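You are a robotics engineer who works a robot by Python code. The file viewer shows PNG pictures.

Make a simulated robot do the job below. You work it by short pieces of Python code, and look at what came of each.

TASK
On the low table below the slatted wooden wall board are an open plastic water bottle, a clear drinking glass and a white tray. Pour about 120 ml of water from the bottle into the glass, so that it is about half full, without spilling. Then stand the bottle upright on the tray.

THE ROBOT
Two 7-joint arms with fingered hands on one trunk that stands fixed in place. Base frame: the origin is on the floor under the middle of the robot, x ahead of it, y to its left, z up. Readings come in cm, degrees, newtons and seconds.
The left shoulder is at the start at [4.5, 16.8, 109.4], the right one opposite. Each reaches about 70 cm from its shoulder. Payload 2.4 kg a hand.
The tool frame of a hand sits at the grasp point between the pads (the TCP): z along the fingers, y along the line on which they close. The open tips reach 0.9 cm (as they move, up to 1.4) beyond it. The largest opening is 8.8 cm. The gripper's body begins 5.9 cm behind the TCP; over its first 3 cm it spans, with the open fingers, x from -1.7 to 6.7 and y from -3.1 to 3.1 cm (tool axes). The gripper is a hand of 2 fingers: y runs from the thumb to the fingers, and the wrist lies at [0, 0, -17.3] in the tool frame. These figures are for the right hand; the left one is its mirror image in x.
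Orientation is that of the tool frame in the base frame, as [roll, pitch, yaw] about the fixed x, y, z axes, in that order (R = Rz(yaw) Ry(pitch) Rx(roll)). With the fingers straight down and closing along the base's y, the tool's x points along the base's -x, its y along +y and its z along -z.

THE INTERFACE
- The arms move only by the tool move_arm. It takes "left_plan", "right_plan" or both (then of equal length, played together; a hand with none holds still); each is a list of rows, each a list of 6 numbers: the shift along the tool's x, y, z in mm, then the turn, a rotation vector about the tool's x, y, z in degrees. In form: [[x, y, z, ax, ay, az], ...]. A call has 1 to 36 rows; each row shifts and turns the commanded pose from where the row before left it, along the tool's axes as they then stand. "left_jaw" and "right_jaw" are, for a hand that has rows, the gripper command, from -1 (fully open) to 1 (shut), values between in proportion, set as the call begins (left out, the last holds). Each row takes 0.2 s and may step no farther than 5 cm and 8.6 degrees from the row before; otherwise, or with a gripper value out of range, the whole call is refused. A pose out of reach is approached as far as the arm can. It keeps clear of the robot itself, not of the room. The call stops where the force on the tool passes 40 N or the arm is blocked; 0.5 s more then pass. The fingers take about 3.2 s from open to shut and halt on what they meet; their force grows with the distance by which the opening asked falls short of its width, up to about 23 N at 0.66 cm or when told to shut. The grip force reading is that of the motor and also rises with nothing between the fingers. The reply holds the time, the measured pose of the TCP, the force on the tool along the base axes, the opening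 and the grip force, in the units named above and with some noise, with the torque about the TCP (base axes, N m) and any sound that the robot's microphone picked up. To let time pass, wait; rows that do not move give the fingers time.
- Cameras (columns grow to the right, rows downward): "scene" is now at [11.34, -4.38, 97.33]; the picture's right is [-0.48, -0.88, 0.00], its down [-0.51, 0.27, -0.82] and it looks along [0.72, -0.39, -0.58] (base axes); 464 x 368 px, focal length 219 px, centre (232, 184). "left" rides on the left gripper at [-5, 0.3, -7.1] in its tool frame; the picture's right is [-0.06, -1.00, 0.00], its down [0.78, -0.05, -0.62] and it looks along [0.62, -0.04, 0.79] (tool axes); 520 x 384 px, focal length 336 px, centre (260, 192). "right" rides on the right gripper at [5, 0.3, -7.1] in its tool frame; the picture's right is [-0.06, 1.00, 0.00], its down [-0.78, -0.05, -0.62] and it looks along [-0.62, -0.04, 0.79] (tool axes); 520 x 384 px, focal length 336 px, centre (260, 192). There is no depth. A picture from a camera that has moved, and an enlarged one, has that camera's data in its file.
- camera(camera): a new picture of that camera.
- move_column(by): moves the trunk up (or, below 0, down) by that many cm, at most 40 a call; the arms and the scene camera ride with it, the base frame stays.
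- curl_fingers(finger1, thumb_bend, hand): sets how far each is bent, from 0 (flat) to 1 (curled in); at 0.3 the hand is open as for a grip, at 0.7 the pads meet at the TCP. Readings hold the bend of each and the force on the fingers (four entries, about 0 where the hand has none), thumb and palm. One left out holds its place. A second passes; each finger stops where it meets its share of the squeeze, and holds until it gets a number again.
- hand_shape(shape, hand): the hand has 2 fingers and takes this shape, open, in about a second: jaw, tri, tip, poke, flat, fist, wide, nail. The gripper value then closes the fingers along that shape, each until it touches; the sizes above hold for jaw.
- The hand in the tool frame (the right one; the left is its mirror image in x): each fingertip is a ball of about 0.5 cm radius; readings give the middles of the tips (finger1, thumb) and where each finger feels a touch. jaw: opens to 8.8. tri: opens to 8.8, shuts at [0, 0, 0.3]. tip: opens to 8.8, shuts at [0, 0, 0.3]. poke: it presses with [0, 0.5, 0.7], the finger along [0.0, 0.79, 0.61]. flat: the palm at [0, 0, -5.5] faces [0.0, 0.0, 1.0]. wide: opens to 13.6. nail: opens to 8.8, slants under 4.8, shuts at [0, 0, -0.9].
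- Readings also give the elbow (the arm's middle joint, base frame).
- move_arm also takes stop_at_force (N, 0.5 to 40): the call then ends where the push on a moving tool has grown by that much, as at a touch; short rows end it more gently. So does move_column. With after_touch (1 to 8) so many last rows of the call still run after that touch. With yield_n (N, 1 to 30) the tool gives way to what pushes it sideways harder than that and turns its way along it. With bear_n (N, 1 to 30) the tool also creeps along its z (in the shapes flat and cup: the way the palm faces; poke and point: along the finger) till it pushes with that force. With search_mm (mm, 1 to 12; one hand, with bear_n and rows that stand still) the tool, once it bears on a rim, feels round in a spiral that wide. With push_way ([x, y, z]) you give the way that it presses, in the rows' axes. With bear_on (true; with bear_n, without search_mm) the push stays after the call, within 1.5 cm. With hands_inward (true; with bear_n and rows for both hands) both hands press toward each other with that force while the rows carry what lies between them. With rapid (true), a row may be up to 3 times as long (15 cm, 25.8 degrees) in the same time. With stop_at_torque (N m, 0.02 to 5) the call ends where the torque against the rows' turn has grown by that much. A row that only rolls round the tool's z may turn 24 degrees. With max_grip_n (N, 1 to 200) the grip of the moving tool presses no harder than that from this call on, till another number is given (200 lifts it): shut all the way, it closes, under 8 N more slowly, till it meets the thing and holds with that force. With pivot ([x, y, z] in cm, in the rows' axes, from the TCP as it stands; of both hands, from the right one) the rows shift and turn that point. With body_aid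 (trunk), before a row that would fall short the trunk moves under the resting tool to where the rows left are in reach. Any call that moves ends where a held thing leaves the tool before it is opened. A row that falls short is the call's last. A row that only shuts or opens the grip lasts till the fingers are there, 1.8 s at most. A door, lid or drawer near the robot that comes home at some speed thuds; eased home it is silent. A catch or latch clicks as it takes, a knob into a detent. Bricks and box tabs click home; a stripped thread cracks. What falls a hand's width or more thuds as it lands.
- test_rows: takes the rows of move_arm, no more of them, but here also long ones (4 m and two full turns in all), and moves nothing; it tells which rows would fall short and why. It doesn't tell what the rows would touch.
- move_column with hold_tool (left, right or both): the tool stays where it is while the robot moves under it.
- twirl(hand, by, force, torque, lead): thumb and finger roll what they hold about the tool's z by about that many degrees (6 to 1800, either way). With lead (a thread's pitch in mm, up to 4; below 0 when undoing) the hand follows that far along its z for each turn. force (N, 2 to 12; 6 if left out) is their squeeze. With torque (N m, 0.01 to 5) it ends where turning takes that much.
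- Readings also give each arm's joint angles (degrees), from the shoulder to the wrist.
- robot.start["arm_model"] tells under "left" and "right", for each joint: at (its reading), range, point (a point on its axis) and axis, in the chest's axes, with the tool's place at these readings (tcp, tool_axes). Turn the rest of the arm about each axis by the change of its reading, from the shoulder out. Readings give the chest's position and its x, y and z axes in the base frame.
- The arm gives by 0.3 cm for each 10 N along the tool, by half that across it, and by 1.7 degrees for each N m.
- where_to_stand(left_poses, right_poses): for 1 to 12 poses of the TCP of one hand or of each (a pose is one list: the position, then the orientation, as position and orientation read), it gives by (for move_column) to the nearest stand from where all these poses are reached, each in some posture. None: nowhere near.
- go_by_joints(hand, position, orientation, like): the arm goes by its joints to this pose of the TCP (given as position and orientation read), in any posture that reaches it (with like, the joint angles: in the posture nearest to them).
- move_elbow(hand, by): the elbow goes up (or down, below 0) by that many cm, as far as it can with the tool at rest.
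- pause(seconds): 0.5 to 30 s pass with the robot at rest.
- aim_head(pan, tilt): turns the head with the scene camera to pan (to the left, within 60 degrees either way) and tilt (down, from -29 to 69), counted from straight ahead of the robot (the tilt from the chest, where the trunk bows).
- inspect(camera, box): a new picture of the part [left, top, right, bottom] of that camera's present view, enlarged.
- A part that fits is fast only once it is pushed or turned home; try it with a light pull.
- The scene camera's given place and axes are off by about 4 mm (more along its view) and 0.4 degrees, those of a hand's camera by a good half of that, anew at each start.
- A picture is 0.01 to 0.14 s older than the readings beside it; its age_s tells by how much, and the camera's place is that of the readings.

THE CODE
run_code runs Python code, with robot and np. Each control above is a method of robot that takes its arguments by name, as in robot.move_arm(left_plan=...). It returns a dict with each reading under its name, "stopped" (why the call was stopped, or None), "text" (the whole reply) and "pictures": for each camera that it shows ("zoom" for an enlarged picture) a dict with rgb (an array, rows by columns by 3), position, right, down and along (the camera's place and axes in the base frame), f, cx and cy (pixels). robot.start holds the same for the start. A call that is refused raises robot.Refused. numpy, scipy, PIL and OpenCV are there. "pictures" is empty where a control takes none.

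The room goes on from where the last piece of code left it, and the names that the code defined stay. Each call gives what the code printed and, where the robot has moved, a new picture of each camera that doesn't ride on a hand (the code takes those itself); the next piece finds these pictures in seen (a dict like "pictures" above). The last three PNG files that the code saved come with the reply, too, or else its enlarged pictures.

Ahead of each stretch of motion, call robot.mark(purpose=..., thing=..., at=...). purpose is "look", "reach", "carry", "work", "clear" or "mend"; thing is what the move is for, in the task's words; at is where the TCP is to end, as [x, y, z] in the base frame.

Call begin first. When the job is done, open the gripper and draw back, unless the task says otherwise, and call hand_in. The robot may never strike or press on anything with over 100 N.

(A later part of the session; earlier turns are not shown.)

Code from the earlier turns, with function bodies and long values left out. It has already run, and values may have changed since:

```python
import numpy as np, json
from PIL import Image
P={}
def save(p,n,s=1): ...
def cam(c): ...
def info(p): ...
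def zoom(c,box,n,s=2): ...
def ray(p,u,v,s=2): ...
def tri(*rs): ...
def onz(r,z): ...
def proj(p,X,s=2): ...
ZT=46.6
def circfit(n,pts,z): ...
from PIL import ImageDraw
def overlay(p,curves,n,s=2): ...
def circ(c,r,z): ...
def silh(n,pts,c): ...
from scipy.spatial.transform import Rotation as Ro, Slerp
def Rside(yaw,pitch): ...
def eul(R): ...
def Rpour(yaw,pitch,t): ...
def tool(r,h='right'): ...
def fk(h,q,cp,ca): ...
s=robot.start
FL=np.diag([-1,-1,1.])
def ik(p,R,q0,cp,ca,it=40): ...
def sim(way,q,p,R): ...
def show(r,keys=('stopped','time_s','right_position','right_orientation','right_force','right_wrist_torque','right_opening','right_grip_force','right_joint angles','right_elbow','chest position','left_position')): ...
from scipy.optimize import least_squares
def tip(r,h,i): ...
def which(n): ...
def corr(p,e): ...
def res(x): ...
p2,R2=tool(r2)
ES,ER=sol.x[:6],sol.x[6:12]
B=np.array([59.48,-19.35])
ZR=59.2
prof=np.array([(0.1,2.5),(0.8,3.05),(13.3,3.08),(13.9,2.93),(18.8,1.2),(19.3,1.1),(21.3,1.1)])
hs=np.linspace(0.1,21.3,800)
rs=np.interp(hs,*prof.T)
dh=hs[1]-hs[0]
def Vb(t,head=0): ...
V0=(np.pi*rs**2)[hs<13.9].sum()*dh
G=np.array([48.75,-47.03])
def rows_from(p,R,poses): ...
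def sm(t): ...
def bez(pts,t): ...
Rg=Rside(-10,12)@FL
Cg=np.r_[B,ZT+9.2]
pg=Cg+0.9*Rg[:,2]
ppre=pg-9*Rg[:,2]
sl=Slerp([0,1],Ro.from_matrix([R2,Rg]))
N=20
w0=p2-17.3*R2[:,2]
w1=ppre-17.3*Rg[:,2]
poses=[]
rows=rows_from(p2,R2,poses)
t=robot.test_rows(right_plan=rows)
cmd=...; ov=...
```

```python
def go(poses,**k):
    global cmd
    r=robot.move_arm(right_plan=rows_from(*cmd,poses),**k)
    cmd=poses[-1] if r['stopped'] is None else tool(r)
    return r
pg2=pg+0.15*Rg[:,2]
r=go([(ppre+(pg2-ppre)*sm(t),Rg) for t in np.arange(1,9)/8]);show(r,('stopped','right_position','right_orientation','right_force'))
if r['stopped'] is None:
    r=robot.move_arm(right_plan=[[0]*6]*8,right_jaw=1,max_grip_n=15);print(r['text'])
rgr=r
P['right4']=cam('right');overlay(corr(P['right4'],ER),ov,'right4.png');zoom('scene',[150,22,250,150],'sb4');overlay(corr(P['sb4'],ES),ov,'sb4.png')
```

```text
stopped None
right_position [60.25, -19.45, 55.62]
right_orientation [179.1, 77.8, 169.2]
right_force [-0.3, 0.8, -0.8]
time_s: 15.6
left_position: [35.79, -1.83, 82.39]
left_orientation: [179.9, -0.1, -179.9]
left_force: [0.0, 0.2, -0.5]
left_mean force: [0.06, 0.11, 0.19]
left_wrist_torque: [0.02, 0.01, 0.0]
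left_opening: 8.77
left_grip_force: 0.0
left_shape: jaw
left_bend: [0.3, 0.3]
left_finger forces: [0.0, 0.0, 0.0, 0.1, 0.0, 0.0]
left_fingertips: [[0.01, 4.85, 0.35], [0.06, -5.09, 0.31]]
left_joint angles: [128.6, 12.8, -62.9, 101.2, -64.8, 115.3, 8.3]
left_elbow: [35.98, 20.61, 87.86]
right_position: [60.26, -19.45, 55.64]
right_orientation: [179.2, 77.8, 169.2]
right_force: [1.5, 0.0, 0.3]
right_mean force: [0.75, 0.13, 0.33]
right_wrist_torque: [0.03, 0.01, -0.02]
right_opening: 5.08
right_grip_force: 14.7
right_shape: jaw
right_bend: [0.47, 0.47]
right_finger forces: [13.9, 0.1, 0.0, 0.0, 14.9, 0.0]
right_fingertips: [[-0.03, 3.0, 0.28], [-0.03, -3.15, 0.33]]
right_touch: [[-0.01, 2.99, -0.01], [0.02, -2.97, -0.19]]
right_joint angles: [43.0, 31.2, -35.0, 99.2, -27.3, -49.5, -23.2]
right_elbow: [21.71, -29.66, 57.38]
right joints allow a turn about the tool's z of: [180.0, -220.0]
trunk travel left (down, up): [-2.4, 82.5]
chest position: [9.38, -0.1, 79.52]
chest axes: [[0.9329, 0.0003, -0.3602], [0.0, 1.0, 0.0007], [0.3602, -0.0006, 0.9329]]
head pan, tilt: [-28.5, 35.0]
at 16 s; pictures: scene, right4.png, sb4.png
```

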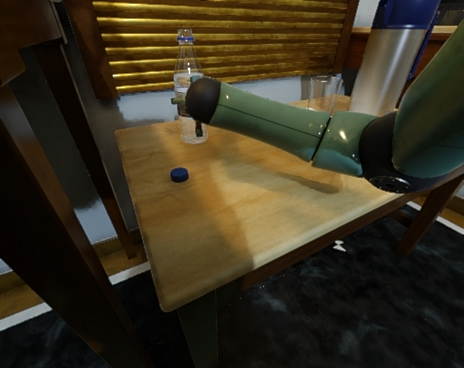

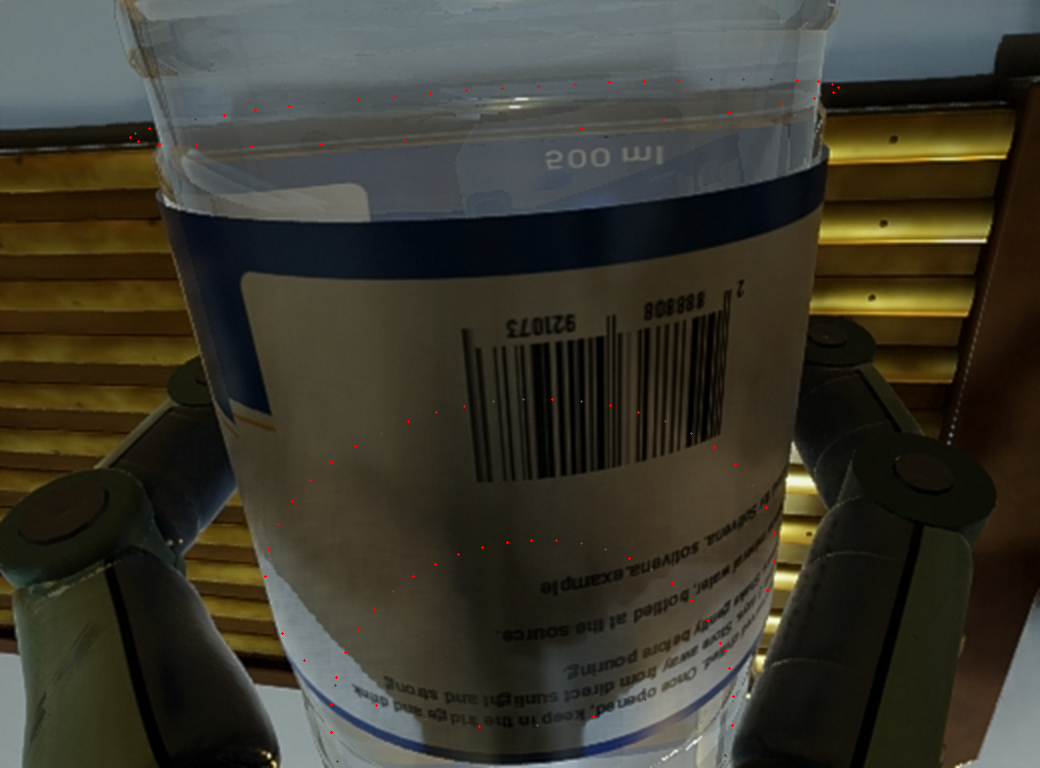

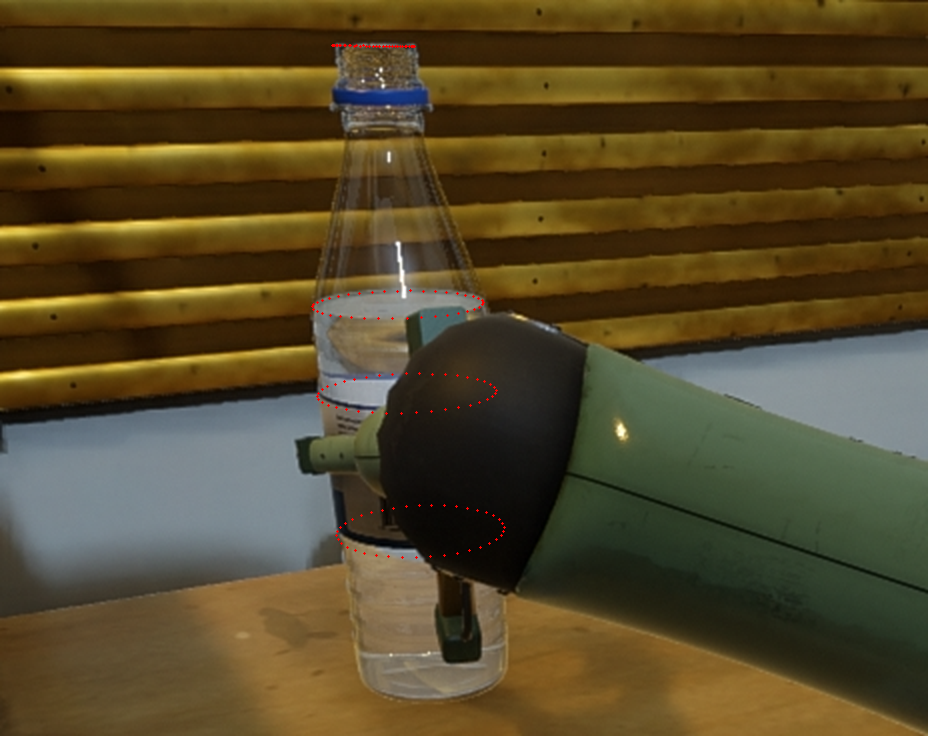

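```python
pm,Rm=tool(rgr);cmd=(pm,Rg)
# bottle frame: origin at mouth centre, axes = world at grasp
M0=np.r_[59.48,-19.38,67.9]
def Rz(a): return Ro.from_euler('z',a,degrees=True).as_matrix()
PY=-35;HY=-53
av=np.array([np.cos(np.radians(PY)),np.sin(np.radians(PY)),0]);dv=np.cross(av,[0,0,1.])
def Q(t,hy=HY): return Ro.from_rotvec(av*np.radians(t)).as_matrix()@Rz(hy+10)
def pourpose(t,s_,h):
    q=Q(t);L=np.r_[G,ZR+h]+s_*dv
    M=L-1.1*(Ro.from_rotvec(av*np.radians(t)).as_matrix()@dv)
    return M+q@(pm-M0),q@Rg
oprof=np.array([(0,2.7),(0.8,3.15),(11,3.25),(13.4,3.2),(14.1,3.0),(19.1,1.35),(19.5,1.7),(20.1,1.6),(20.3,1.4),(21.3,1.3)])
hh=np.linspace(0,21.3,86)
BP=np.vstack([circ(M0,rr,ZT+h) for h,rr in zip(hh,np.interp(hh,*oprof.T))]);BPt=(BP-pm)@Rg
GP=np.vstack([circ(G,2.46+(z-47.1)*.069,z) for z in np.linspace(47.1,59.2,30)])
from scipy.spatial import cKDTree
GT=cKDTree(GP)
HP=np.array([[x,y,z] for x in(-.9,.9) for y,z in[(5.5,.5),(-5.5,.5),(4.8,-3),(-4.8,-3)]]+[[x,y,z] for x in(-3.8,6.7) for y in(-1.5,1.5) for z in(-5.9,-9)]+[[x,y,z] for x in(-2,2) for y in(-3.6,3.6) for z in(-6,-12,-17)])
def clr(p,R):
    b=BPt@R.T+p;h=HP@R.T+p
    return np.round([GT.query(b)[0].min(),GT.query(h)[0].min(),b[:,2].min(),h[:,2].min(),b[:,0].max()],1)
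pA,RA=pourpose(45,-3,5);print(pA,clr(pA,RA))
for t,s_,h in [(55,-2,3.6),(65,-1.3,2.6),(72,-1,2.1),(78,-1,1.9),(84,-1,1.9),(88,-1,1.9)]:
    p,R=pourpose(t,s_,h);print(t,p.round(1),clr(p,R),(p-17.3*R[:,2]).round(1))
N=22;poses=[]
for u in np.arange(1,N+1)/N:
    p=bez([pm,pm+[0,0,7],pA+[1,7,2],pA],sm(u));q=Q(45*sm(max(0,(u-.35)/.65)),-10+(HY+10)*sm(max(0,(u-.12)/.88)));poses.append((p,q@Rg))
for p,R in poses[::2]:print(p.round(1),clr(p,R))
print(robot.test_rows(right_plan=rows_from(*cmd,poses+[pourpose(t,-1,2) for t in (52,60,68,76,84,90)]))['text'])
```

```text
[ 56.44187347 -37.37453553  56.18291256] [ 2.4  5.1 48.  51.7 62.1]
55 [ 56.6 -37.2  56.5] [ 1.6  6.  49.3 51.6 62.7] [ 43.4 -27.9  62.9]
65 [ 56.7 -37.   57.5] [ 1.   6.2 51.3 52.2 63.1] [ 42.9 -28.6  63.7]
72 [ 56.8 -36.9  58.4] [ 0.8  6.2 53.  53.  63.4] [ 42.6 -29.1  64.5]
78 [ 56.9 -36.7  59.5] [ 0.9  6.3 54.8 54.  63.6] [ 42.4 -29.4  65.3]
84 [ 57.  -36.6  60.7] [ 1.2  6.6 56.9 55.3 63.8] [ 42.1 -29.8  66.3]
88 [ 57.  -36.6  61.6] [ 1.4  6.7 58.3 56.2 63.8] [ 41.9 -30.1  66.9]
[ 60.3 -19.5  55.8] [23.1 21.4 46.7 50.4 62.7]
[ 60.2 -19.5  56.6] [23.  21.3 47.6 51.3 62.7]
[ 60.1 -20.   57.8] [22.6 20.8 48.8 52.5 62.6]
[ 59.8 -21.1  58.9] [21.5 19.5 49.8 53.6 62.3]
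[ 59.4 -23.1  59.4] [19.6 17.5 50.3 54.  61.8]
[ 58.7 -25.8  59.3] [16.8 14.6 50.  53.7 61.6]
[ 58.  -28.9  58.7] [13.3 11.6 49.2 53.1 61.6]
[ 57.4 -31.9  57.9] [ 9.7  8.9 48.5 52.6 61.7]
[ 56.9 -34.4  57.1] [ 6.6  7.  48.  52.5 61.8]
[ 56.6 -36.3  56.5] [ 4.   5.7 47.9 52.3 62. ]
[ 56.5 -37.2  56.2] [ 2.6  5.1 48.  51.8 62.1]
every row is in reach
right fingertips at the last pose, as now bent (base frame): [[58.0, -37.3, 64.8], [56.5, -36.2, 59.0]]
at 16 s; pictures: scene
```

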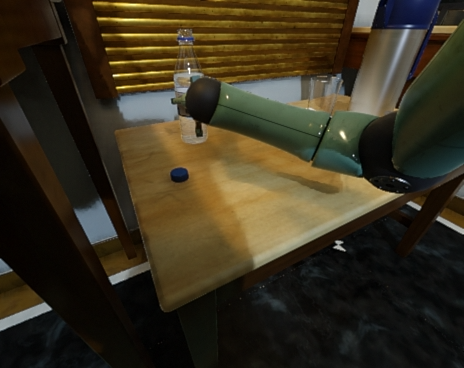

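```python
pA,RA=pourpose(50,-3,7.5)
N=24;poses=[]
for u in np.arange(1,N+1)/N:
    p=bez([pm,pm+[0,0,8],pA+[1,7,1.5],pA],sm(u));q=Q(50*sm(max(0,(u-.35)/.65)),-10+(HY+10)*sm(max(0,(u-.15)/.85)));poses.append((p,q@Rg))
c=np.array([clr(*x) for x in poses]);print(c[:,2],c.min(0))
t=robot.test_rows(right_plan=rows_from(*cmd,poses))['text'];print(t)
if 'every row' in t:
    robot.mark(purpose='carry',thing='water bottle',at=pA.round(1).tolist())
    r=go(poses);show(r);print(pA,eul(RA),r['right_touch'])
    P['right5']=cam('right');save(P['right5'],'right5.png',2);P['scene5']=cam('scene');save(P['scene5'],'scene5.png',2)
```

```text
[46.7 47.1 47.6 48.2 48.9 49.6 50.3 50.9 51.4 51.7 51.8 51.8 51.7 51.6
 51.5 51.4 51.3 51.3 51.3 51.4 51.5 51.7 51.7 51.8] [ 4.1  5.8 46.7 50.4 61.9]
every row is in reach
right fingertips at the last pose, as now bent (base frame): [[58.9, -36.1, 61.6], [55.2, -38.1, 57.1]]
stopped None
time_s 20.8
right_position [56.75, -37.02, 59.54]
right_orientation [116.8, 35.6, 69.2]
right_force [0.1, -0.4, -4.3]
right_wrist_torque [-0.05, 0.02, -0.03]
right_opening 4.82
right_grip_force 14.9
right_joint angles [37.7, 28.8, -2.8, 103.0, -16.0, -65.9, 6.9]
right_elbow [20.11, -29.68, 57.11]
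chest position [9.4, -0.14, 79.53]
left_position [35.73, -1.94, 82.47]
[ 56.82230684 -36.83122037  59.52581357] [116.62, 35.42, 69.04] [[0.05, 2.75, 0.15], [0.01, -2.89, -0.24]]
at 21 s; pictures: scene, right5.png, scene5.png
```

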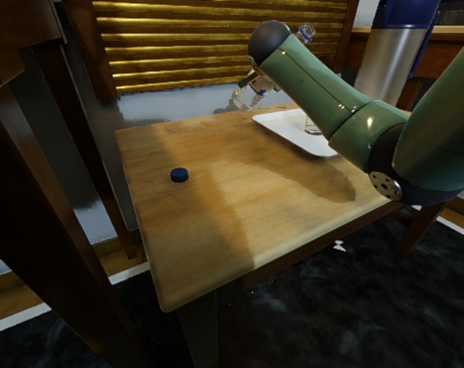

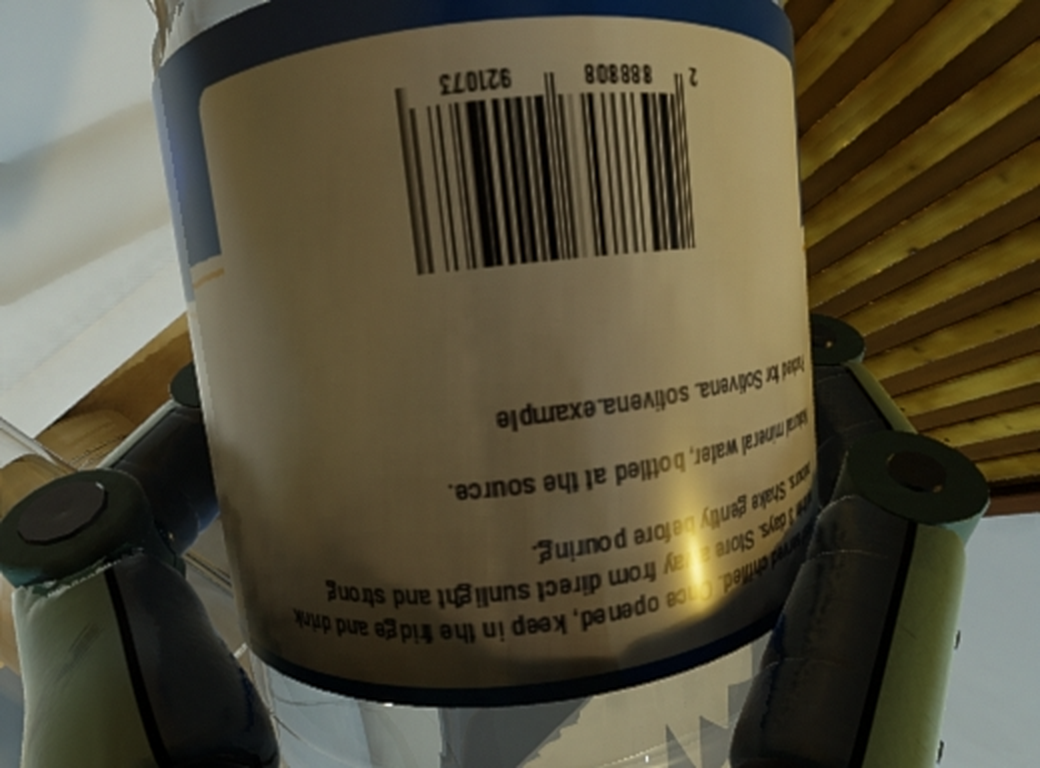

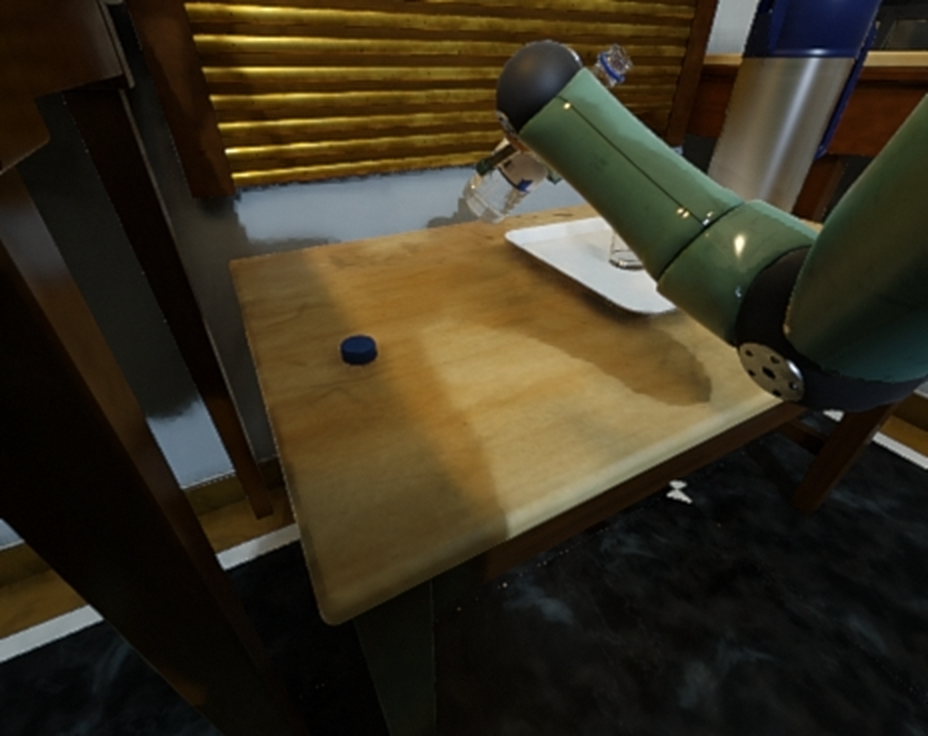

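```python
r5=r
f4=np.array([(465,328),(479,481),(722,441),(729,291),(611,316),(740,289),(541,588),(499,631),(568,672),(353,688),(275,429)],float)
f5=np.array([(399,89),(420,273),(695,248),(681,73),(549,73),(693,77),(497,420),(450,487),(533,549),(293,615),(222,270)],float)
P['right4c']=corr(P['right4'],ER)
print(np.array(silh('right4c',[(158,197),(200,350),(250,530),(300,690),(828,150),(805,330),(785,490),(757,660)],B)).tolist())
def oncyl(r,c,rad):
    o,d=r;oo=o[:2]-c;a=d[:2]@d[:2];b=oo@d[:2];cc=oo@oo-rad**2;return o+d*(-b-np.sqrt(b*b-a*cc))/a
sp=[(158,197),(200,350),(250,530),(300,690),(828,150),(805,330),(785,490),(757,660)]
def sres(c):
    out=[]
    for q in sp:
        o,d=ray(P['right4c'],*q);out.append(abs(d[0]*(o[1]-c[1])-d[1]*(o[0]-c[0]))/np.linalg.norm(d[:2])-3.2)
    return out
B4=least_squares(sres,B).x;print(B4)
LF=np.array([oncyl(ray(P['right4c'],*q),B4,3.2) for q in f4])-np.r_[B4,ZT]   # bottle frame: origin at base
def pnp(pic,f,r,extra=None):
    p,R=tool(r);pc=corr(pic,ER)
    t0=Rm.T@(np.r_[B4,ZT+9.2]-pm)
    def mk(x):
        Rt=Ro.from_rotvec(x[3:],degrees=True).as_matrix()@Rm.T;return t0+x[:3]-Rt@[0,0,9.2],Rt
    def rs(x):
        t,Rt=mk(x);e=(proj(pc,(LF@Rt.T+t)@R.T+p)-f).ravel()/3
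        if extra: e=np.r_[e,np.concatenate([(proj(q,R@(Rt@X+t)+p)[0]-uv)/2/q['f']/.002 for q,X,uv in extra])]
        return e
    so=least_squares(rs,np.zeros(6));print('shift,turn',so.x.round(2),'res',so.fun.round(1));return mk(so.x)
tb,Rb=pnp(P['right5'],f5,r5)
def bov(r,n,hs_=[(0.8,3.15),(6.2,3.2),(11,3.2),(19.6,1.65),(21.3,1.28)]):
    p,R=tool(r);overlay(corr(P[n],ES),[(circ((0,0),rr,h)@Rb.T+tb)@R.T+p for h,rr in hs_]+[circ(G,3.28,ZR)],n+'.png')
zoom('scene',[220,10,340,120],'s5');bov(r5,'s5')
```

```text
[[6.48, -3.13], [7.88, -3.15], [9.95, -3.18], [12.42, -3.15], [6.48, 3.18], [8.12, 3.19], [9.96, 3.2], [12.56, 3.15]]
[ 59.55667401 -19.35182678]
shift,turn [  0.76  -0.04  -0.11  -2.44 -17.34  -4.04] res [-0.6 -1.5 -0.3 -0.4  0.5  3.5 -1.1  0.3 -0.6 -0.4 -0.7 -0.1 -0.2 -0.
  0.4 -0.6  1.8  0.9  0.9 -0.1  0.4 -1.4]
at 21 s; pictures: s5.png
```

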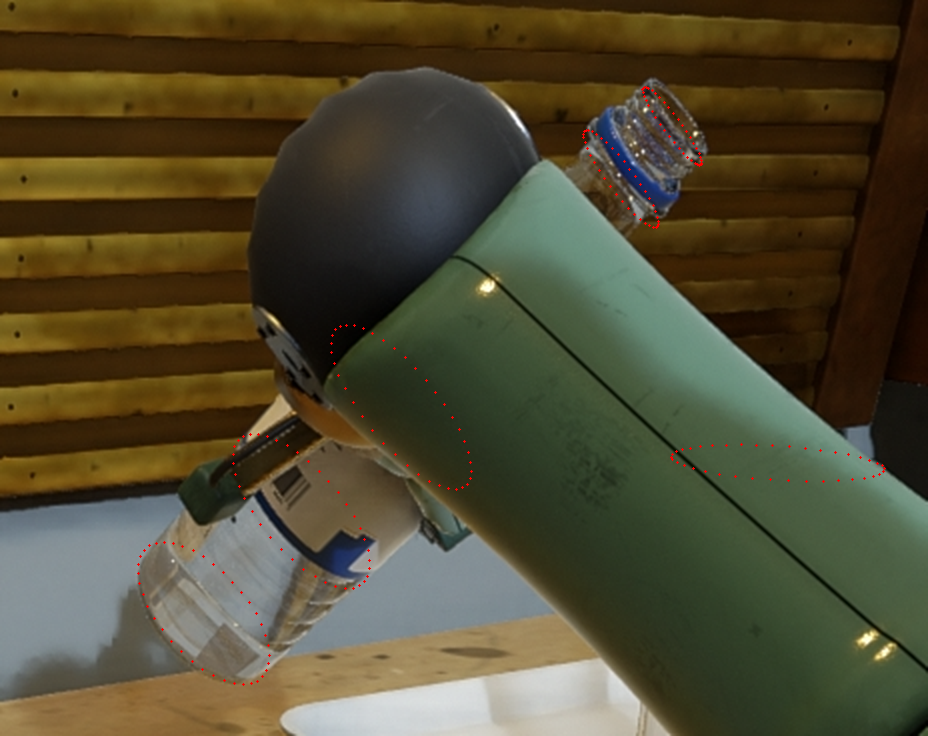

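```python
tb,Rb=pnp(P['right5'],f5,r5,[(corr(P['s5'],ES),np.array([0,0,21.3]),np.array([677,119]))])
def setyaw(py,hy):
    global PY,HY,av,dv
    PY,HY=py,hy;av=np.array([np.cos(np.radians(PY)),np.sin(np.radians(PY)),0]);dv=np.cross(av,[0,0,1.])
def from_bottle(base,q):
    R=q@Rb.T;return base-R@tb,R
def pourpose(t,s_,h):
    q=Q(t,HY);L=np.r_[G,ZR+h]+s_*dv
    M=L-1.1*(Ro.from_rotvec(av*np.radians(t)).as_matrix()@dv)
    return from_bottle(M-21.3*q[:,2],q)
BPb=BP-np.r_[M0[:2],ZT];BPt=BPb@Rb.T+tb
def state(r):
    p,R=tool(r);q=R@Rb;u=q[:,2];M=p+R@tb+21.3*u
    dn=np.array([0,0,-1.])+u*u[2];dn/=np.linalg.norm(dn);L=M+1.1*dn
    print('tilt %.1f heading %.1f lip along %.2f across %.2f above %.2f'%(np.degrees(np.arccos(u[2])),np.degrees(np.arctan2(u[1],u[0]))+90,(L-np.r_[G,ZR])@dv,(L-np.r_[G,ZR])@av,L[2]-ZR),'clr',clr(p,R))
state(r5)
for X in [(-3.8,0,-7),(-1.7,0,-5.9),(0,0,-5.5)]:
    b=Rb.T@(np.array(X)-tb);print(X,np.hypot(*b[:2]).round(2),b[2].round(1))
cp=np.array(r5['chest position']);ca=r5['chest axes'];S=fk('right',r5['right_joint angles'],cp,ca)[2][1]
E5=np.array(r5['right_elbow']);W5=tool(r5)[0]-17.3*tool(r5)[1][:,2];l1,l2=np.linalg.norm(E5-S),np.linalg.norm(E5-W5)
C=np.array(P['scene5']['position'])
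def elbow(W,z): return least_squares(lambda e:[np.linalg.norm(np.r_[e,z]-S)-l1,np.linalg.norm(np.r_[e,z]-W)-l2],[20,-45]).x.tolist()+[z]
def vis(W,E,T):
    u=np.linspace(0,1,40)[:,None];X=W+(np.array(E)-W)*u;d=(T-C)/np.linalg.norm(T-C)
    return round((np.linalg.norm(np.cross(X-C,d),axis=1)-(3+1.5*u[:,0])).min(),1)
for py,hy in [(-35,-53),(-45,-63),(-55,-73),(-55,-83)]:
    setyaw(py,hy);p,R=pourpose(82,-1,2.2);W=p-17.3*R[:,2]
    print(py,hy,p.round(1),W.round(1),clr(p,R),'g in tool',(R.T@[0,0,-1]).round(2),'turn',Ro.from_matrix(cmd[1].T@R).as_rotvec(degrees=True).round())
    for z in (70,75,80):print('  ',z,[vis(W,elbow(W,z),np.r_[G,zz]) for zz in (61.5,59,54)])
```

```text
shift,turn [ 7.400e-01 -1.000e-02 -1.300e-01 -2.770e+00 -1.797e+01 -4.270e+00] res [-0.6 -1.4 -0.4 -0.5  0.7  3.4 -1.2  0.4 -0.8 -0.3 -0.8  0.  -0.3 -0.1
  0.3 -0.7  1.8  1.1  0.9  0.3  0.9 -1.2 -1.9  1.7]
tilt 43.4 heading -59.0 lip along -5.04 across -3.85 above 8.23 clr [ 5.1  5.6 50.9 54.8 63.9]
(-3.8, 0, -7) 3.04 16.2
(-1.7, 0, -5.9) 3.14 13.8
(0, 0, -5.5) 3.64 12.2
-35 -53 [ 57.  -37.1  60.4] [ 41.  -35.5  66.8] [ 1.4  4.2 56.5 55.1 63.7] g in tool [-0.11 -0.92  0.37] turn [-8. 29. 33.]
   70 [np.float64(0.7), np.float64(2.5), np.float64(6.0)]
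   75 [np.float64(0.9), np.float64(2.7), np.float64(6.2)]
   80 [np.float64(1.0), np.float64(2.7), np.float64(6.2)]
-45 -63 [ 58.6 -38.7  60.4] [ 43.1 -34.3  66.8] [ 1.4  4.2 56.5 55.1 66.4] g in tool [-0.11 -0.92  0.37] turn [-5. 20. 37.]
   70 [np.float64(0.8), np.float64(2.6), np.float64(6.0)]
   75 [np.float64(1.6), np.float64(3.3), np.float64(6.8)]
   80 [np.float64(2.1), np.float64(3.7), np.float64(7.0)]
-55 -73 [ 59.9 -40.5  60.4] [ 45.4 -33.5  66.8] [ 1.4  4.2 56.5 55.1 68.6] g in tool [-0.11 -0.92  0.37] turn [-3. 11. 41.]
   70 [np.float64(1.0), np.float64(2.8), np.float64(6.2)]
   75 [np.float64(2.2), np.float64(4.0), np.float64(7.4)]
   80 [np.float64(3.2), np.float64(4.9), np.float64(8.1)]
-55 -83 [ 59.8 -40.4  60.3] [ 46.2 -34.2  69. ] [ 1.4  4.5 56.5 55.2 68.6] g in tool [-0.19 -0.84  0.5 ] turn [ 6. 13. 45.]
   70 [np.float64(2.6), np.float64(4.4), np.float64(7.7)]
   75 [np.float64(4.0), np.float64(5.8), np.float64(9.3)]
   80 [np.float64(5.0), np.float64(6.7), np.float64(10.1)]
at 21 s; pictures: none, as the robot has not moved
```

```python
import cv2
robot.mark(purpose='look',thing='drinking glass',at=r5['right_position'])
r=robot.move_elbow(hand='right',by=16);show(r);r6=r
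P['right6']=cam('right');save(P['right6'],'right6.png',2)
zoom('scene',[220,10,360,145],'s6');bov(r6,'s6');state(r6)
```

```text
stopped None
time_s 22.7
right_position [56.81, -36.86, 59.45]
right_orientation [116.7, 35.2, 69.3]
right_force [-0.5, 1.1, -5.0]
right_wrist_torque [-0.05, 0.02, 0.02]
right_opening 4.8
right_grip_force 14.9
right_joint angles [83.6, 65.3, -82.5, 103.2, 3.0, -72.1, 60.4]
right_elbow [23.22, -40.35, 72.76]
chest position [9.37, -0.19, 79.58]
left_position [35.72, -1.94, 82.49]
tilt 43.8 heading -58.6 lip along -3.51 across -5.38 above 8.09 clr [ 5.2  5.8 50.8 54.7 64. ]
at 23 s; pictures: scene, right6.png, s6.png
```

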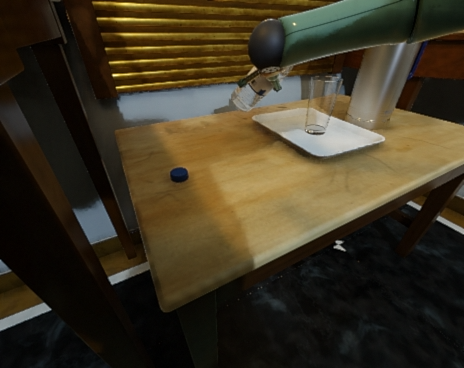

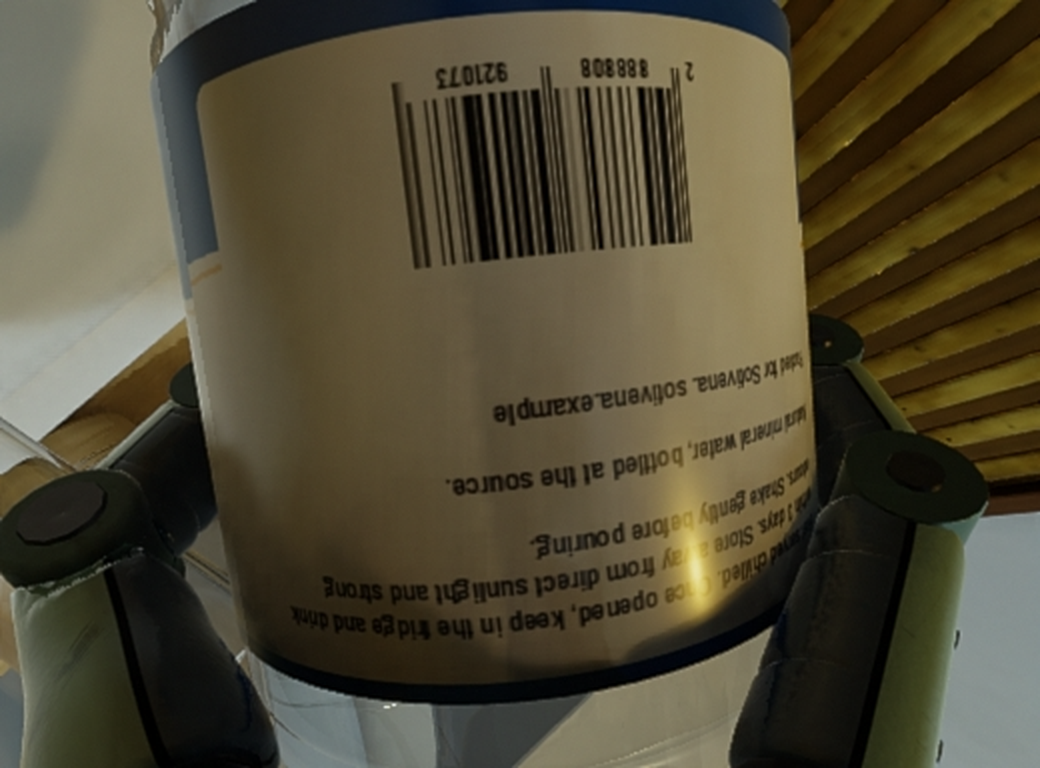

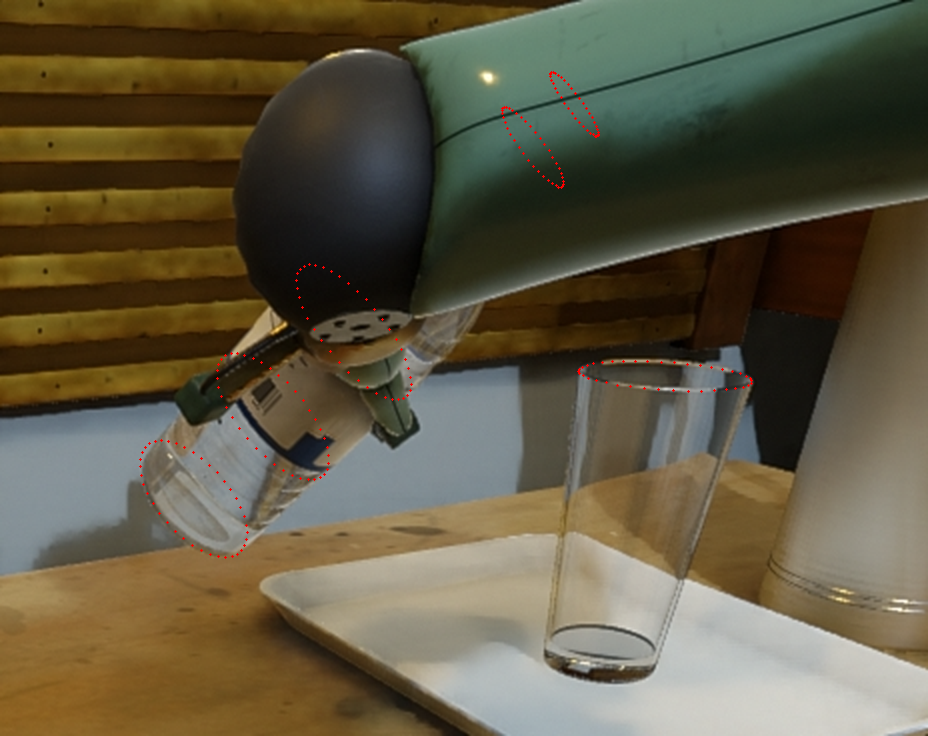

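```python
def nrm(p):
    g=cv2.cvtColor(np.asarray(p['rgb']).astype(np.uint8),cv2.COLOR_RGB2GRAY).astype(np.float32)
    g=cv2.GaussianBlur(g,(0,0),.8);return np.clip(150*(g+5)/(cv2.GaussianBlur(g,(0,0),10)+5),0,255).astype(np.uint8)
ref=(P['right5'],f5.copy())
def track(pic):
    global ref
    a,b=nrm(ref[0]),nrm(pic);out=[]
    a=cv2.copyMakeBorder(a,60,60,60,60,cv2.BORDER_REPLICATE);b=cv2.copyMakeBorder(b,60,60,60,60,cv2.BORDER_REPLICATE)
    q,st,er=cv2.calcOpticalFlowPyrLK(a,b,(ref[1]/2+60).astype(np.float32),None,winSize=(31,31),maxLevel=2)
    f=(q-60)*2;print('label shift',(f-ref[1]).round().astype(int).tolist());ref=(pic,f.astype(float));return ref[1]
bias=None
t_,R_=pnp(P['right5'],f5,r5);bias=(R_.T@(tb-t_),R_.T@Rb)
def update(r,n):
    global tb,Rb,BPt
    P[n]=cam('right');t_,R_=pnp(P[n],track(P[n]),r);tb,Rb=t_+R_@bias[0],R_@bias[1];BPt=BPb@Rb.T+tb;state(r)
setyaw(-50,-70);update(r6,'right6')
pB,RB=pourpose(68,-1.2,3.2)
sl=Slerp([0,1],Ro.from_matrix([cmd[1],RB]))
poses=[(cmd[0]+(pB-cmd[0])*sm(u),sl(sm(u)).as_matrix()) for u in np.arange(1,13)/12]
c=np.array([clr(*x) for x in poses]);print(c.min(0),pB)
t=robot.test_rows(right_plan=rows_from(*cmd,poses))['text'];print(t)
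if 'every row' in t and c[:,0].min()>1:
    robot.mark(purpose='work',thing='water bottle',at=pB.round(1).tolist())
    r=go(poses);show(r);update(r,'right7');save(P['right7'],'right7.png',2)
    zoom('scene',[220,10,360,145],'s7');bov(r,'s7');zoom('scene',[285,40,355,100],'s7b');bov(r,'s7b')
```

```text
shift,turn [  0.76  -0.04  -0.11  -2.44 -17.34  -4.04] res [-0.6 -1.5 -0.3 -0.4  0.5  3.5 -1.1  0.3 -0.6 -0.4 -0.7 -0.1 -0.2 -0.
  0.4 -0.6  1.8  0.9  0.9 -0.1  0.4 -1.4]
label shift [[-4, -6], [-3, -6], [-3, -6], [-4, -6], [-4, -6], [-4, -6], [-3, -6], [-3, -5], [-2, -5], [-3, -3], [-3, -4]]
shift,turn [  0.46  -0.06  -0.13  -2.3  -18.01  -4.18] res [-0.7 -1.5 -0.3 -0.3  0.6  3.4 -1.1  0.3 -0.7 -0.4 -0.7  0.  -0.3 -0.
  0.4 -0.7  1.7  0.9  0.9 -0.1  0.5 -1.5]
tilt 43.6 heading -59.6 lip along -3.78 across -5.11 above 8.28 clr [ 5.1  5.8 51.  54.7 63.9]
[ 1.6  4.3 51.  53.5 64. ] [ 59.12573869 -39.5155202   58.5486479 ]
every row is in reach
right fingertips at the last pose, as now bent (base frame): [[60.8, -40.1, 60.8], [57.9, -39.3, 55.7]]
stopped None
time_s 25.4
right_position [59.22, -39.71, 58.51]
right_orientation [119.6, 5.0, 66.9]
right_force [1.1, -0.2, -3.7]
right_wrist_torque [-0.04, 0.02, 0.02]
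right_opening 4.79
right_grip_force 14.5
right_joint angles [79.8, 67.6, -73.6, 93.0, 16.0, -50.2, 75.2]
right_elbow [22.04, -40.94, 73.05]
chest position [9.37, -0.21, 79.58]
left_position [35.73, -1.94, 82.47]
label shift [[-12, -15], [-13, -18], [-14, -16], [-15, -14], [-14, -15], [-15, -13], [-13, -18], [-13, -16], [-12, -15], [-12, -10], [-14, 10]]
shift,turn [  0.75  -0.25  -0.06  -2.57 -20.42  -5.29] res [-1.4 -0.7 -0.6  0.2  0.9  3.4 -1.9  0.4 -1.7 -0.1 -1.5  0.1 -0.2  0.3
  0.6 -0.1  2.4  1.6  1.4  2.   2.5 -7.2]
tilt 66.1 heading -52.0 lip along -1.50 across -0.35 above 3.33 clr [ 1.7  4.2 52.4 53.4 67.2]
at 26 s; pictures: scene, right7.png, s7.png, s7b.png
```

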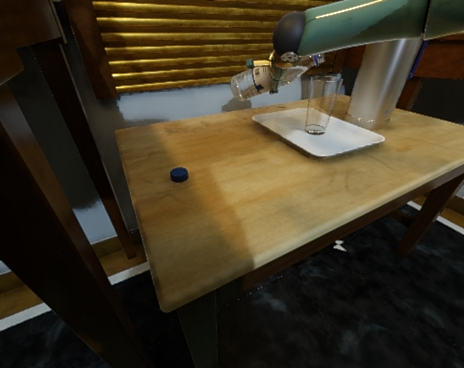

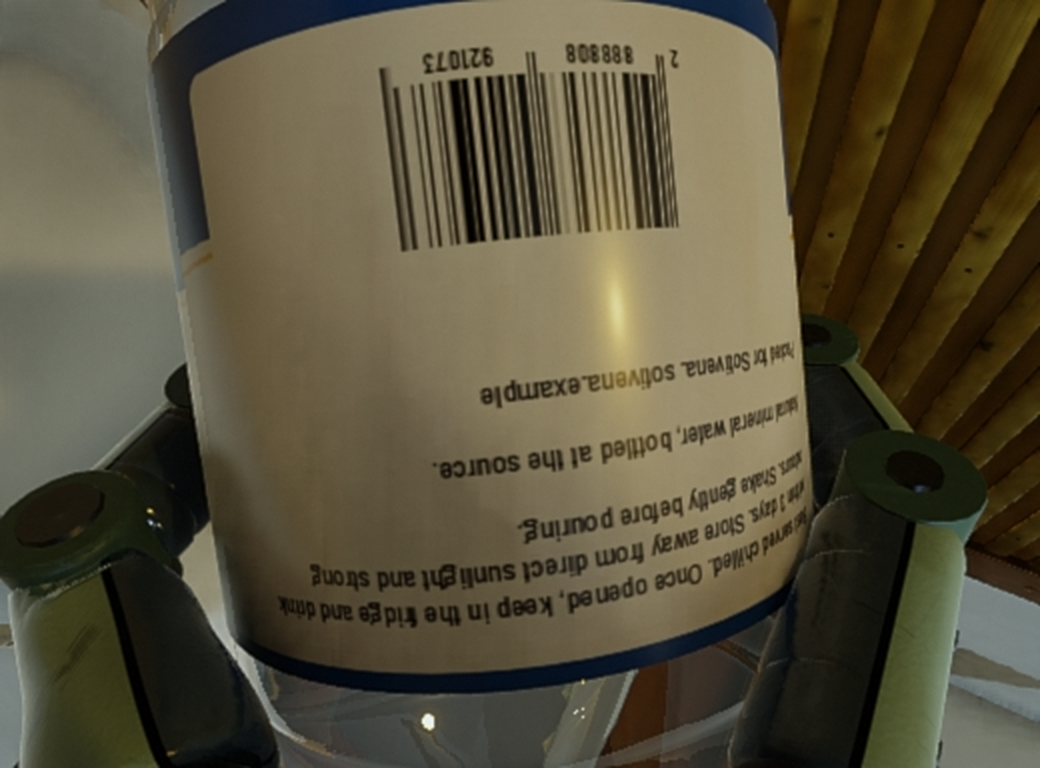

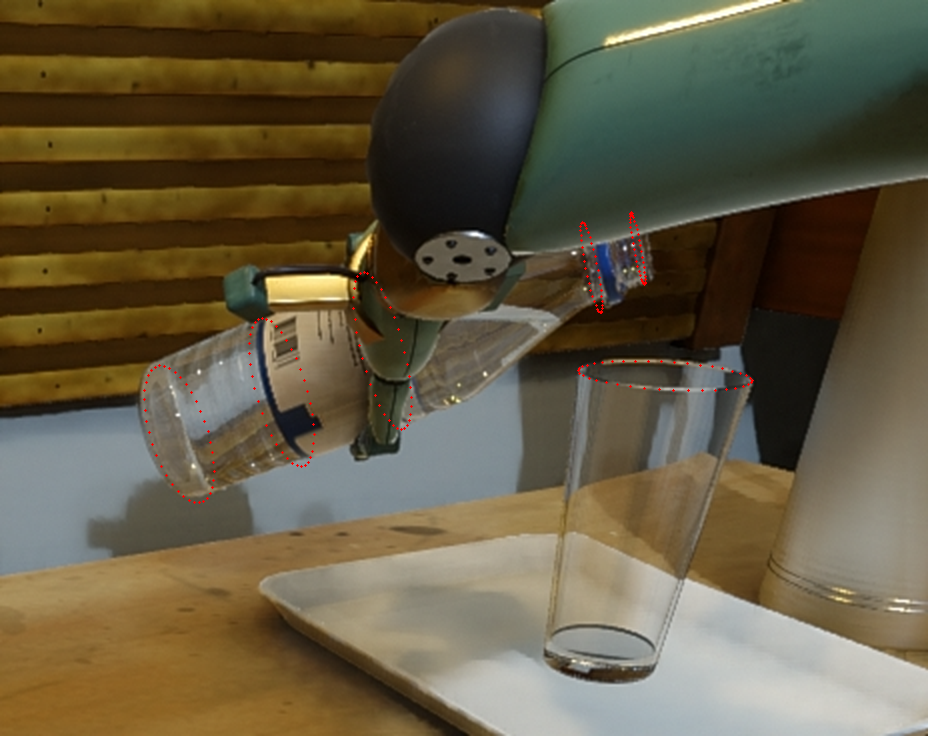

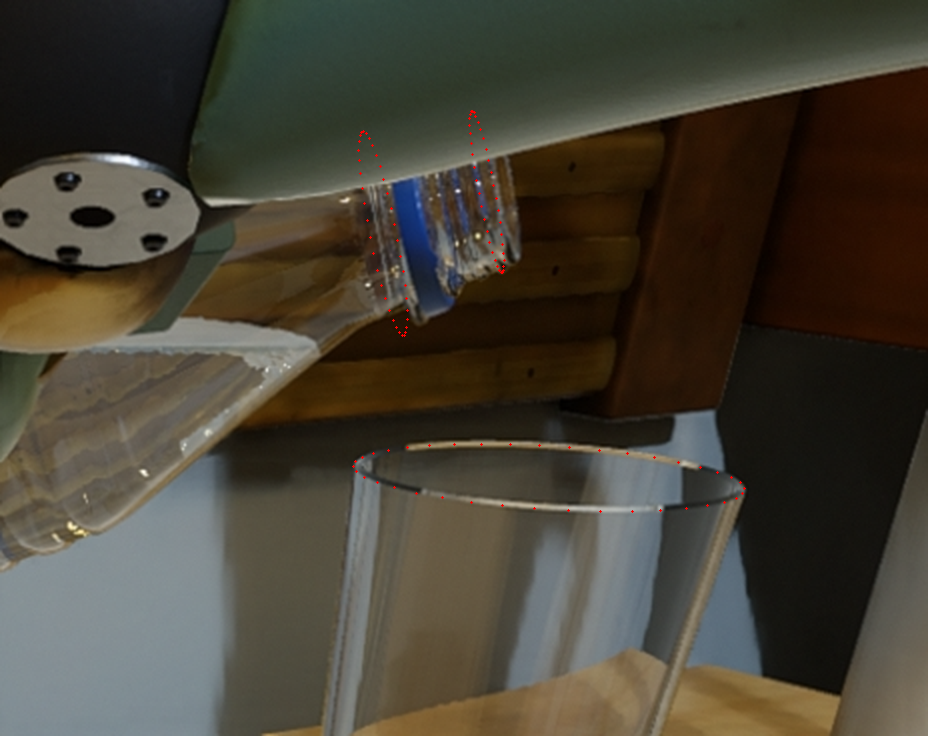

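```python
rr_=robot.camera(camera='right');print({k:rr_.get(k) for k in ('right_position','right_orientation','time_s')})
def camtool(pic,r):
    p,R=tool(r);q=dict(pic);q['position']=R.T@(np.array(pic['position'])-p)
    for k in('right','down','along'):q[k]=R.T@np.array(pic[k])
    return q
for n,rr in [('right0',s),('right4',rgr),('right5',r5),('right6',r6),('right7',r)]: print(n,camtool(P[n],rr)['position'].round(2),camtool(P[n],rr)['along'].round(3))
CT=corr(camtool(P['right0'],s),ER);CT0=camtool(P['right0'],s)
def toolpic(pic):
    M=np.array([pic[k] for k in('right','down','along')]).T;Mt=np.array([CT0[k] for k in('right','down','along')]).T
    R=Ro.from_matrix(M@np.linalg.inv(Mt)).as_matrix();return {'right_position':np.array(pic['position'])-R@CT0['position'],'right_orientation':eul(R)}
t00=Rm.T@(np.r_[B4,ZT+9.2]-pm)
def mk(x):
    Rt=Ro.from_rotvec(x[3:],degrees=True).as_matrix()@Rm.T;return t00+x[:3]-Rt@[0,0,9.2],Rt
use=[0,1,3,4,5,6,7,8,9]
def fit(f,r=None,sil=[],hsil=[],lip=None):
    def rs(x):
        t,Rt=mk(x);e=[(proj(CT,LF[use]@Rt.T+t)-f[use]).ravel()/3]
        for uv in hsil:
            o,d=ray(CT,*uv);n=np.cross(d,Rt[:,2]);e.append([(abs((o-t)@n)/np.linalg.norm(n)-3.2)/.03])
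        if r is not None:
            p,R=tool(r);b=p+R@t;u=R@Rt[:,2]
            for pic,uv,rad in sil:
                o,d=ray(corr(pic,ES),*uv);n=np.cross(d,u);e.append([(abs((o-b)@n)/np.linalg.norm(n)-rad)/.1])
            if lip:
                dn=np.array([0,0,-1.])+u*u[2];dn/=np.linalg.norm(dn)
                e.append((proj(corr(lip[0],ES),b+21.3*u+1.27*dn)[0]-lip[1])/2/lip[0]['f']/.002)
        return np.concatenate(e)
    so=least_squares(rs,np.zeros(6));print('shift,turn',so.x.round(2),'res',so.fun.round(1)[18:]);return mk(so.x)
r7=toolpic(P['right7']);print(r7)
f7=ref[1]
tb,Rb=t_,R_=fit(f7);state(r7)
tb,Rb=fit(f7,hsil=[(153,70),(185,330),(228,610),(777,40),(798,300),(808,460)]);state(r7)
tb,Rb=fit(f7,r7,hsil=[(153,70),(185,330),(228,610),(777,40),(798,300),(808,460)],sil=[(P['s7'],(170,350),3.15),(P['s7'],(225,489),3.15),(P['s7'],(305,459),3.2),(P['s7b'],(422,322),1.65)],lip=(P['s7b'],(519,262)));BPt=BPb@Rb.T+tb;state(r7)
bias=(R_.T@(tb-t_),R_.T@Rb)
```

```text
{'right_position': None, 'right_orientation': None, 'time_s': None}
right0 [ 5.08  0.33 -7.01] [-0.619 -0.038  0.784]
right4 [ 5.07  0.32 -7.04] [-0.617 -0.037  0.786]
right5 [ 5.2   0.34 -7.16] [-0.617 -0.037  0.786]
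right6 [ 4.91  0.34 -7.17] [-0.62  -0.038  0.784]
right7 [ 5.18  0.19 -7.1 ] [-0.616 -0.037  0.786]
{'right_position': array([ 59.14879698, -39.5528393 ,  58.42187698]), 'right_orientation': [119.56, 4.91, 67.07]}
shift,turn [  0.64  -0.09   0.05  -3.35 -20.06  -4.6 ] res []
tilt 67.5 heading -51.3 lip along -1.46 across -0.18 above 3.01 clr [ 1.7  4.2 52.3 53.3 67.2]
shift,turn [ 6.20e-01 -8.00e-02  1.00e-02 -3.47e+00 -2.09e+01 -4.69e+00] res [-0.7  1.1  0.7 -0.3  0.6  0.2]
tilt 67.2 heading -52.1 lip along -1.46 across -0.36 above 3.11 clr [ 1.7  4.2 52.3 53.3 67.2]
shift,turn [  0.59  -0.06  -0.03  -3.7  -21.92  -5.12] res [ 0.1  1.6  0.7 -0.3 -0.3 -1.2  3.1 -1.  -2.  -1.6 -3.   2.6]
tilt 66.5 heading -53.0 lip along -1.47 across -0.56 above 3.28 clr [ 1.7  4.2 52.4 53.3 67.3]
at 26 s; pictures: none, as the robot has not moved
```

```python
t_,R_=fit(f7);tb,Rb=fit(f7,hsil=[(153,70),(185,330),(228,610),(777,40),(798,300),(808,460)]);bias=(R_.T@(tb-t_),R_.T@Rb);BPt=BPb@Rb.T+tb
def update(n):
    global tb,Rb,BPt
    P[n]=cam('right');t_,R_=fit(track(P[n]));tb,Rb=t_+R_@bias[0],R_@bias[1];BPt=BPb@Rb.T+tb;rr=toolpic(P[n]);state(rr);return rr
print(cmd[0],tool(r7)[0])
def line(a,b,n,e=sm):
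    sl=Slerp([0,1],Ro.from_matrix([a[1],b[1]]));return [(a[0]+(b[0]-a[0])*e(u),sl(e(u)).as_matrix()) for u in np.arange(1,n+1)/n]
poses=line(cmd,pourpose(73,-1.2,2.4),5,lambda u:u)+[pourpose(t,-1.2,np.interp(t,[73,79],[2.4,2.0])) for t in np.linspace(73.5,79,12)]
c=np.array([clr(*x) for x in poses]);print(c.min(0))
def rin(z): return 2.3+(z-48.1)*(3.1-2.3)/11.1
def vol(z): return np.pi*(z-48.1)/3*(2.3**2+2.3*rin(z)+rin(z)**2)
print([(z,round(vol(z))) for z in (50,51,52,53,53.5,54,54.5,55,59.2)])
robot.mark(purpose='work',thing='water bottle',at=poses[-1][0].round(1).tolist())
r=go(poses);show(r,('stopped','time_s','right_position','right_force'))
zoom('scene',[270,40,370,140],'s8');r8=update('right8')
```

```text
shift,turn [  0.64  -0.09   0.05  -3.35 -20.06  -4.6 ] res []
shift,turn [ 6.20e-01 -8.00e-02  1.00e-02 -3.47e+00 -2.09e+01 -4.69e+00] res [-0.7  1.1  0.7 -0.3  0.6  0.2]
[ 59.12573869 -39.5155202   58.5486479 ] [ 59.14879698 -39.5528393   58.42187698]
[ 1.2  4.  52.8 53.5 67.3]
[(50, 33), (51, 53), (52, 73), (53, 95), (53.5, 106), (54, 117), (54.5, 129), (55, 141), (59.2, 256)]
stopped None
time_s 29.7
right_position [59.47, -39.58, 59.69]
right_force [0.0, -1.1, -3.9]
label shift [[1, 4], [1, 5], [1, 4], [1, 4], [1, 5], [1, 4], [1, 5], [1, 4], [0, 4], [1, 3], [-1, 4]]
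shift,turn [  0.63  -0.1    0.04  -3.25 -19.72  -4.47] res []
tilt 79.4 heading -49.7 lip along -1.13 across 0.11 above 1.73 clr [ 0.9  4.  55.2 54.3 67.6]
at 30 s; pictures: scene, s8.png
```

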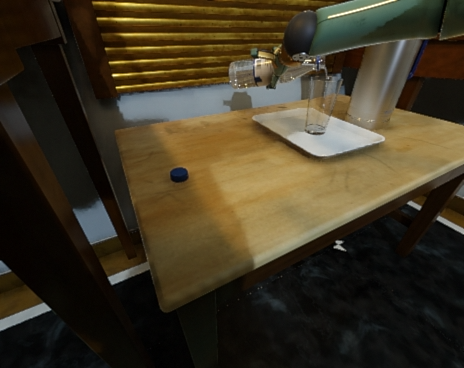

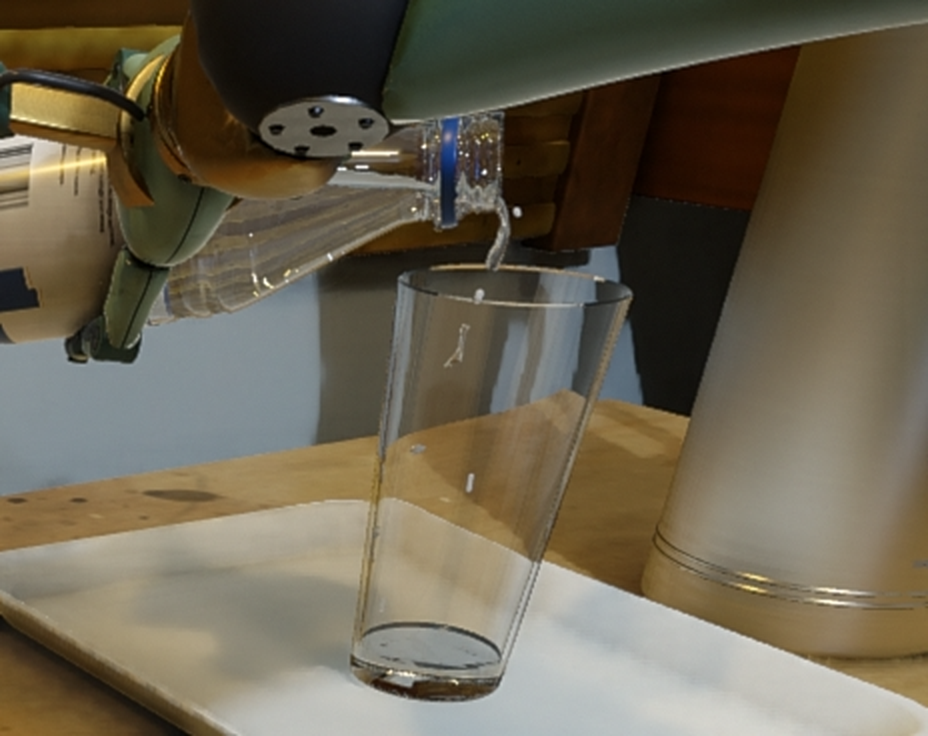

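```python
def lev(n,box=[285,60,360,140]):
    p=zoom('scene',box,n);pc=corr(p,ES);im=Image.open(n+'.png').convert('RGB');d=ImageDraw.Draw(im)
    v=np.r_[G,0]-pc['position'];v[2]=0;v/=np.linalg.norm(v);w=np.cross(v,[0,0,1])
    zz=np.linspace(48.1,59.2,200)
    for ml in range(0,161,20):
        z=np.interp(ml,vol(zz),zz)
        for sg in(-1,1):
            a,b=proj(pc,[np.r_[G,z]+sg*w*(rin(z)+.3),np.r_[G,z]+sg*w*(rin(z)+.9)]);d.line([*a,*b],fill=(255,0,0))
        d.text((b[0]+3,b[1]-5),str(ml),fill=(255,0,0))
    im.save(n+'.png')
poses=line(cmd,pourpose(82,-0.7,1.9),7)
r=go(poses);show(r,('stopped','time_s','right_position','right_force'))
lev('s9',[275,45,365,140]);r9=update('right9')
```

```text
stopped None
time_s 35.8
right_position [59.13, -39.82, 60.16]
right_force [0.3, -0.3, -5.1]
label shift [[1, 5], [1, 5], [1, 5], [2, 4], [1, 5], [2, 4], [1, 6], [1, 5], [1, 5], [2, 4], [0, 3]]
shift,turn [  0.62  -0.09   0.03  -3.29 -19.34  -4.42] res []
tilt 82.2 heading -49.4 lip along -0.56 across 0.25 above 1.83 clr [ 0.9  3.7 56.3 54.9 67.3]
at 37 s; pictures: scene, s9.png
```

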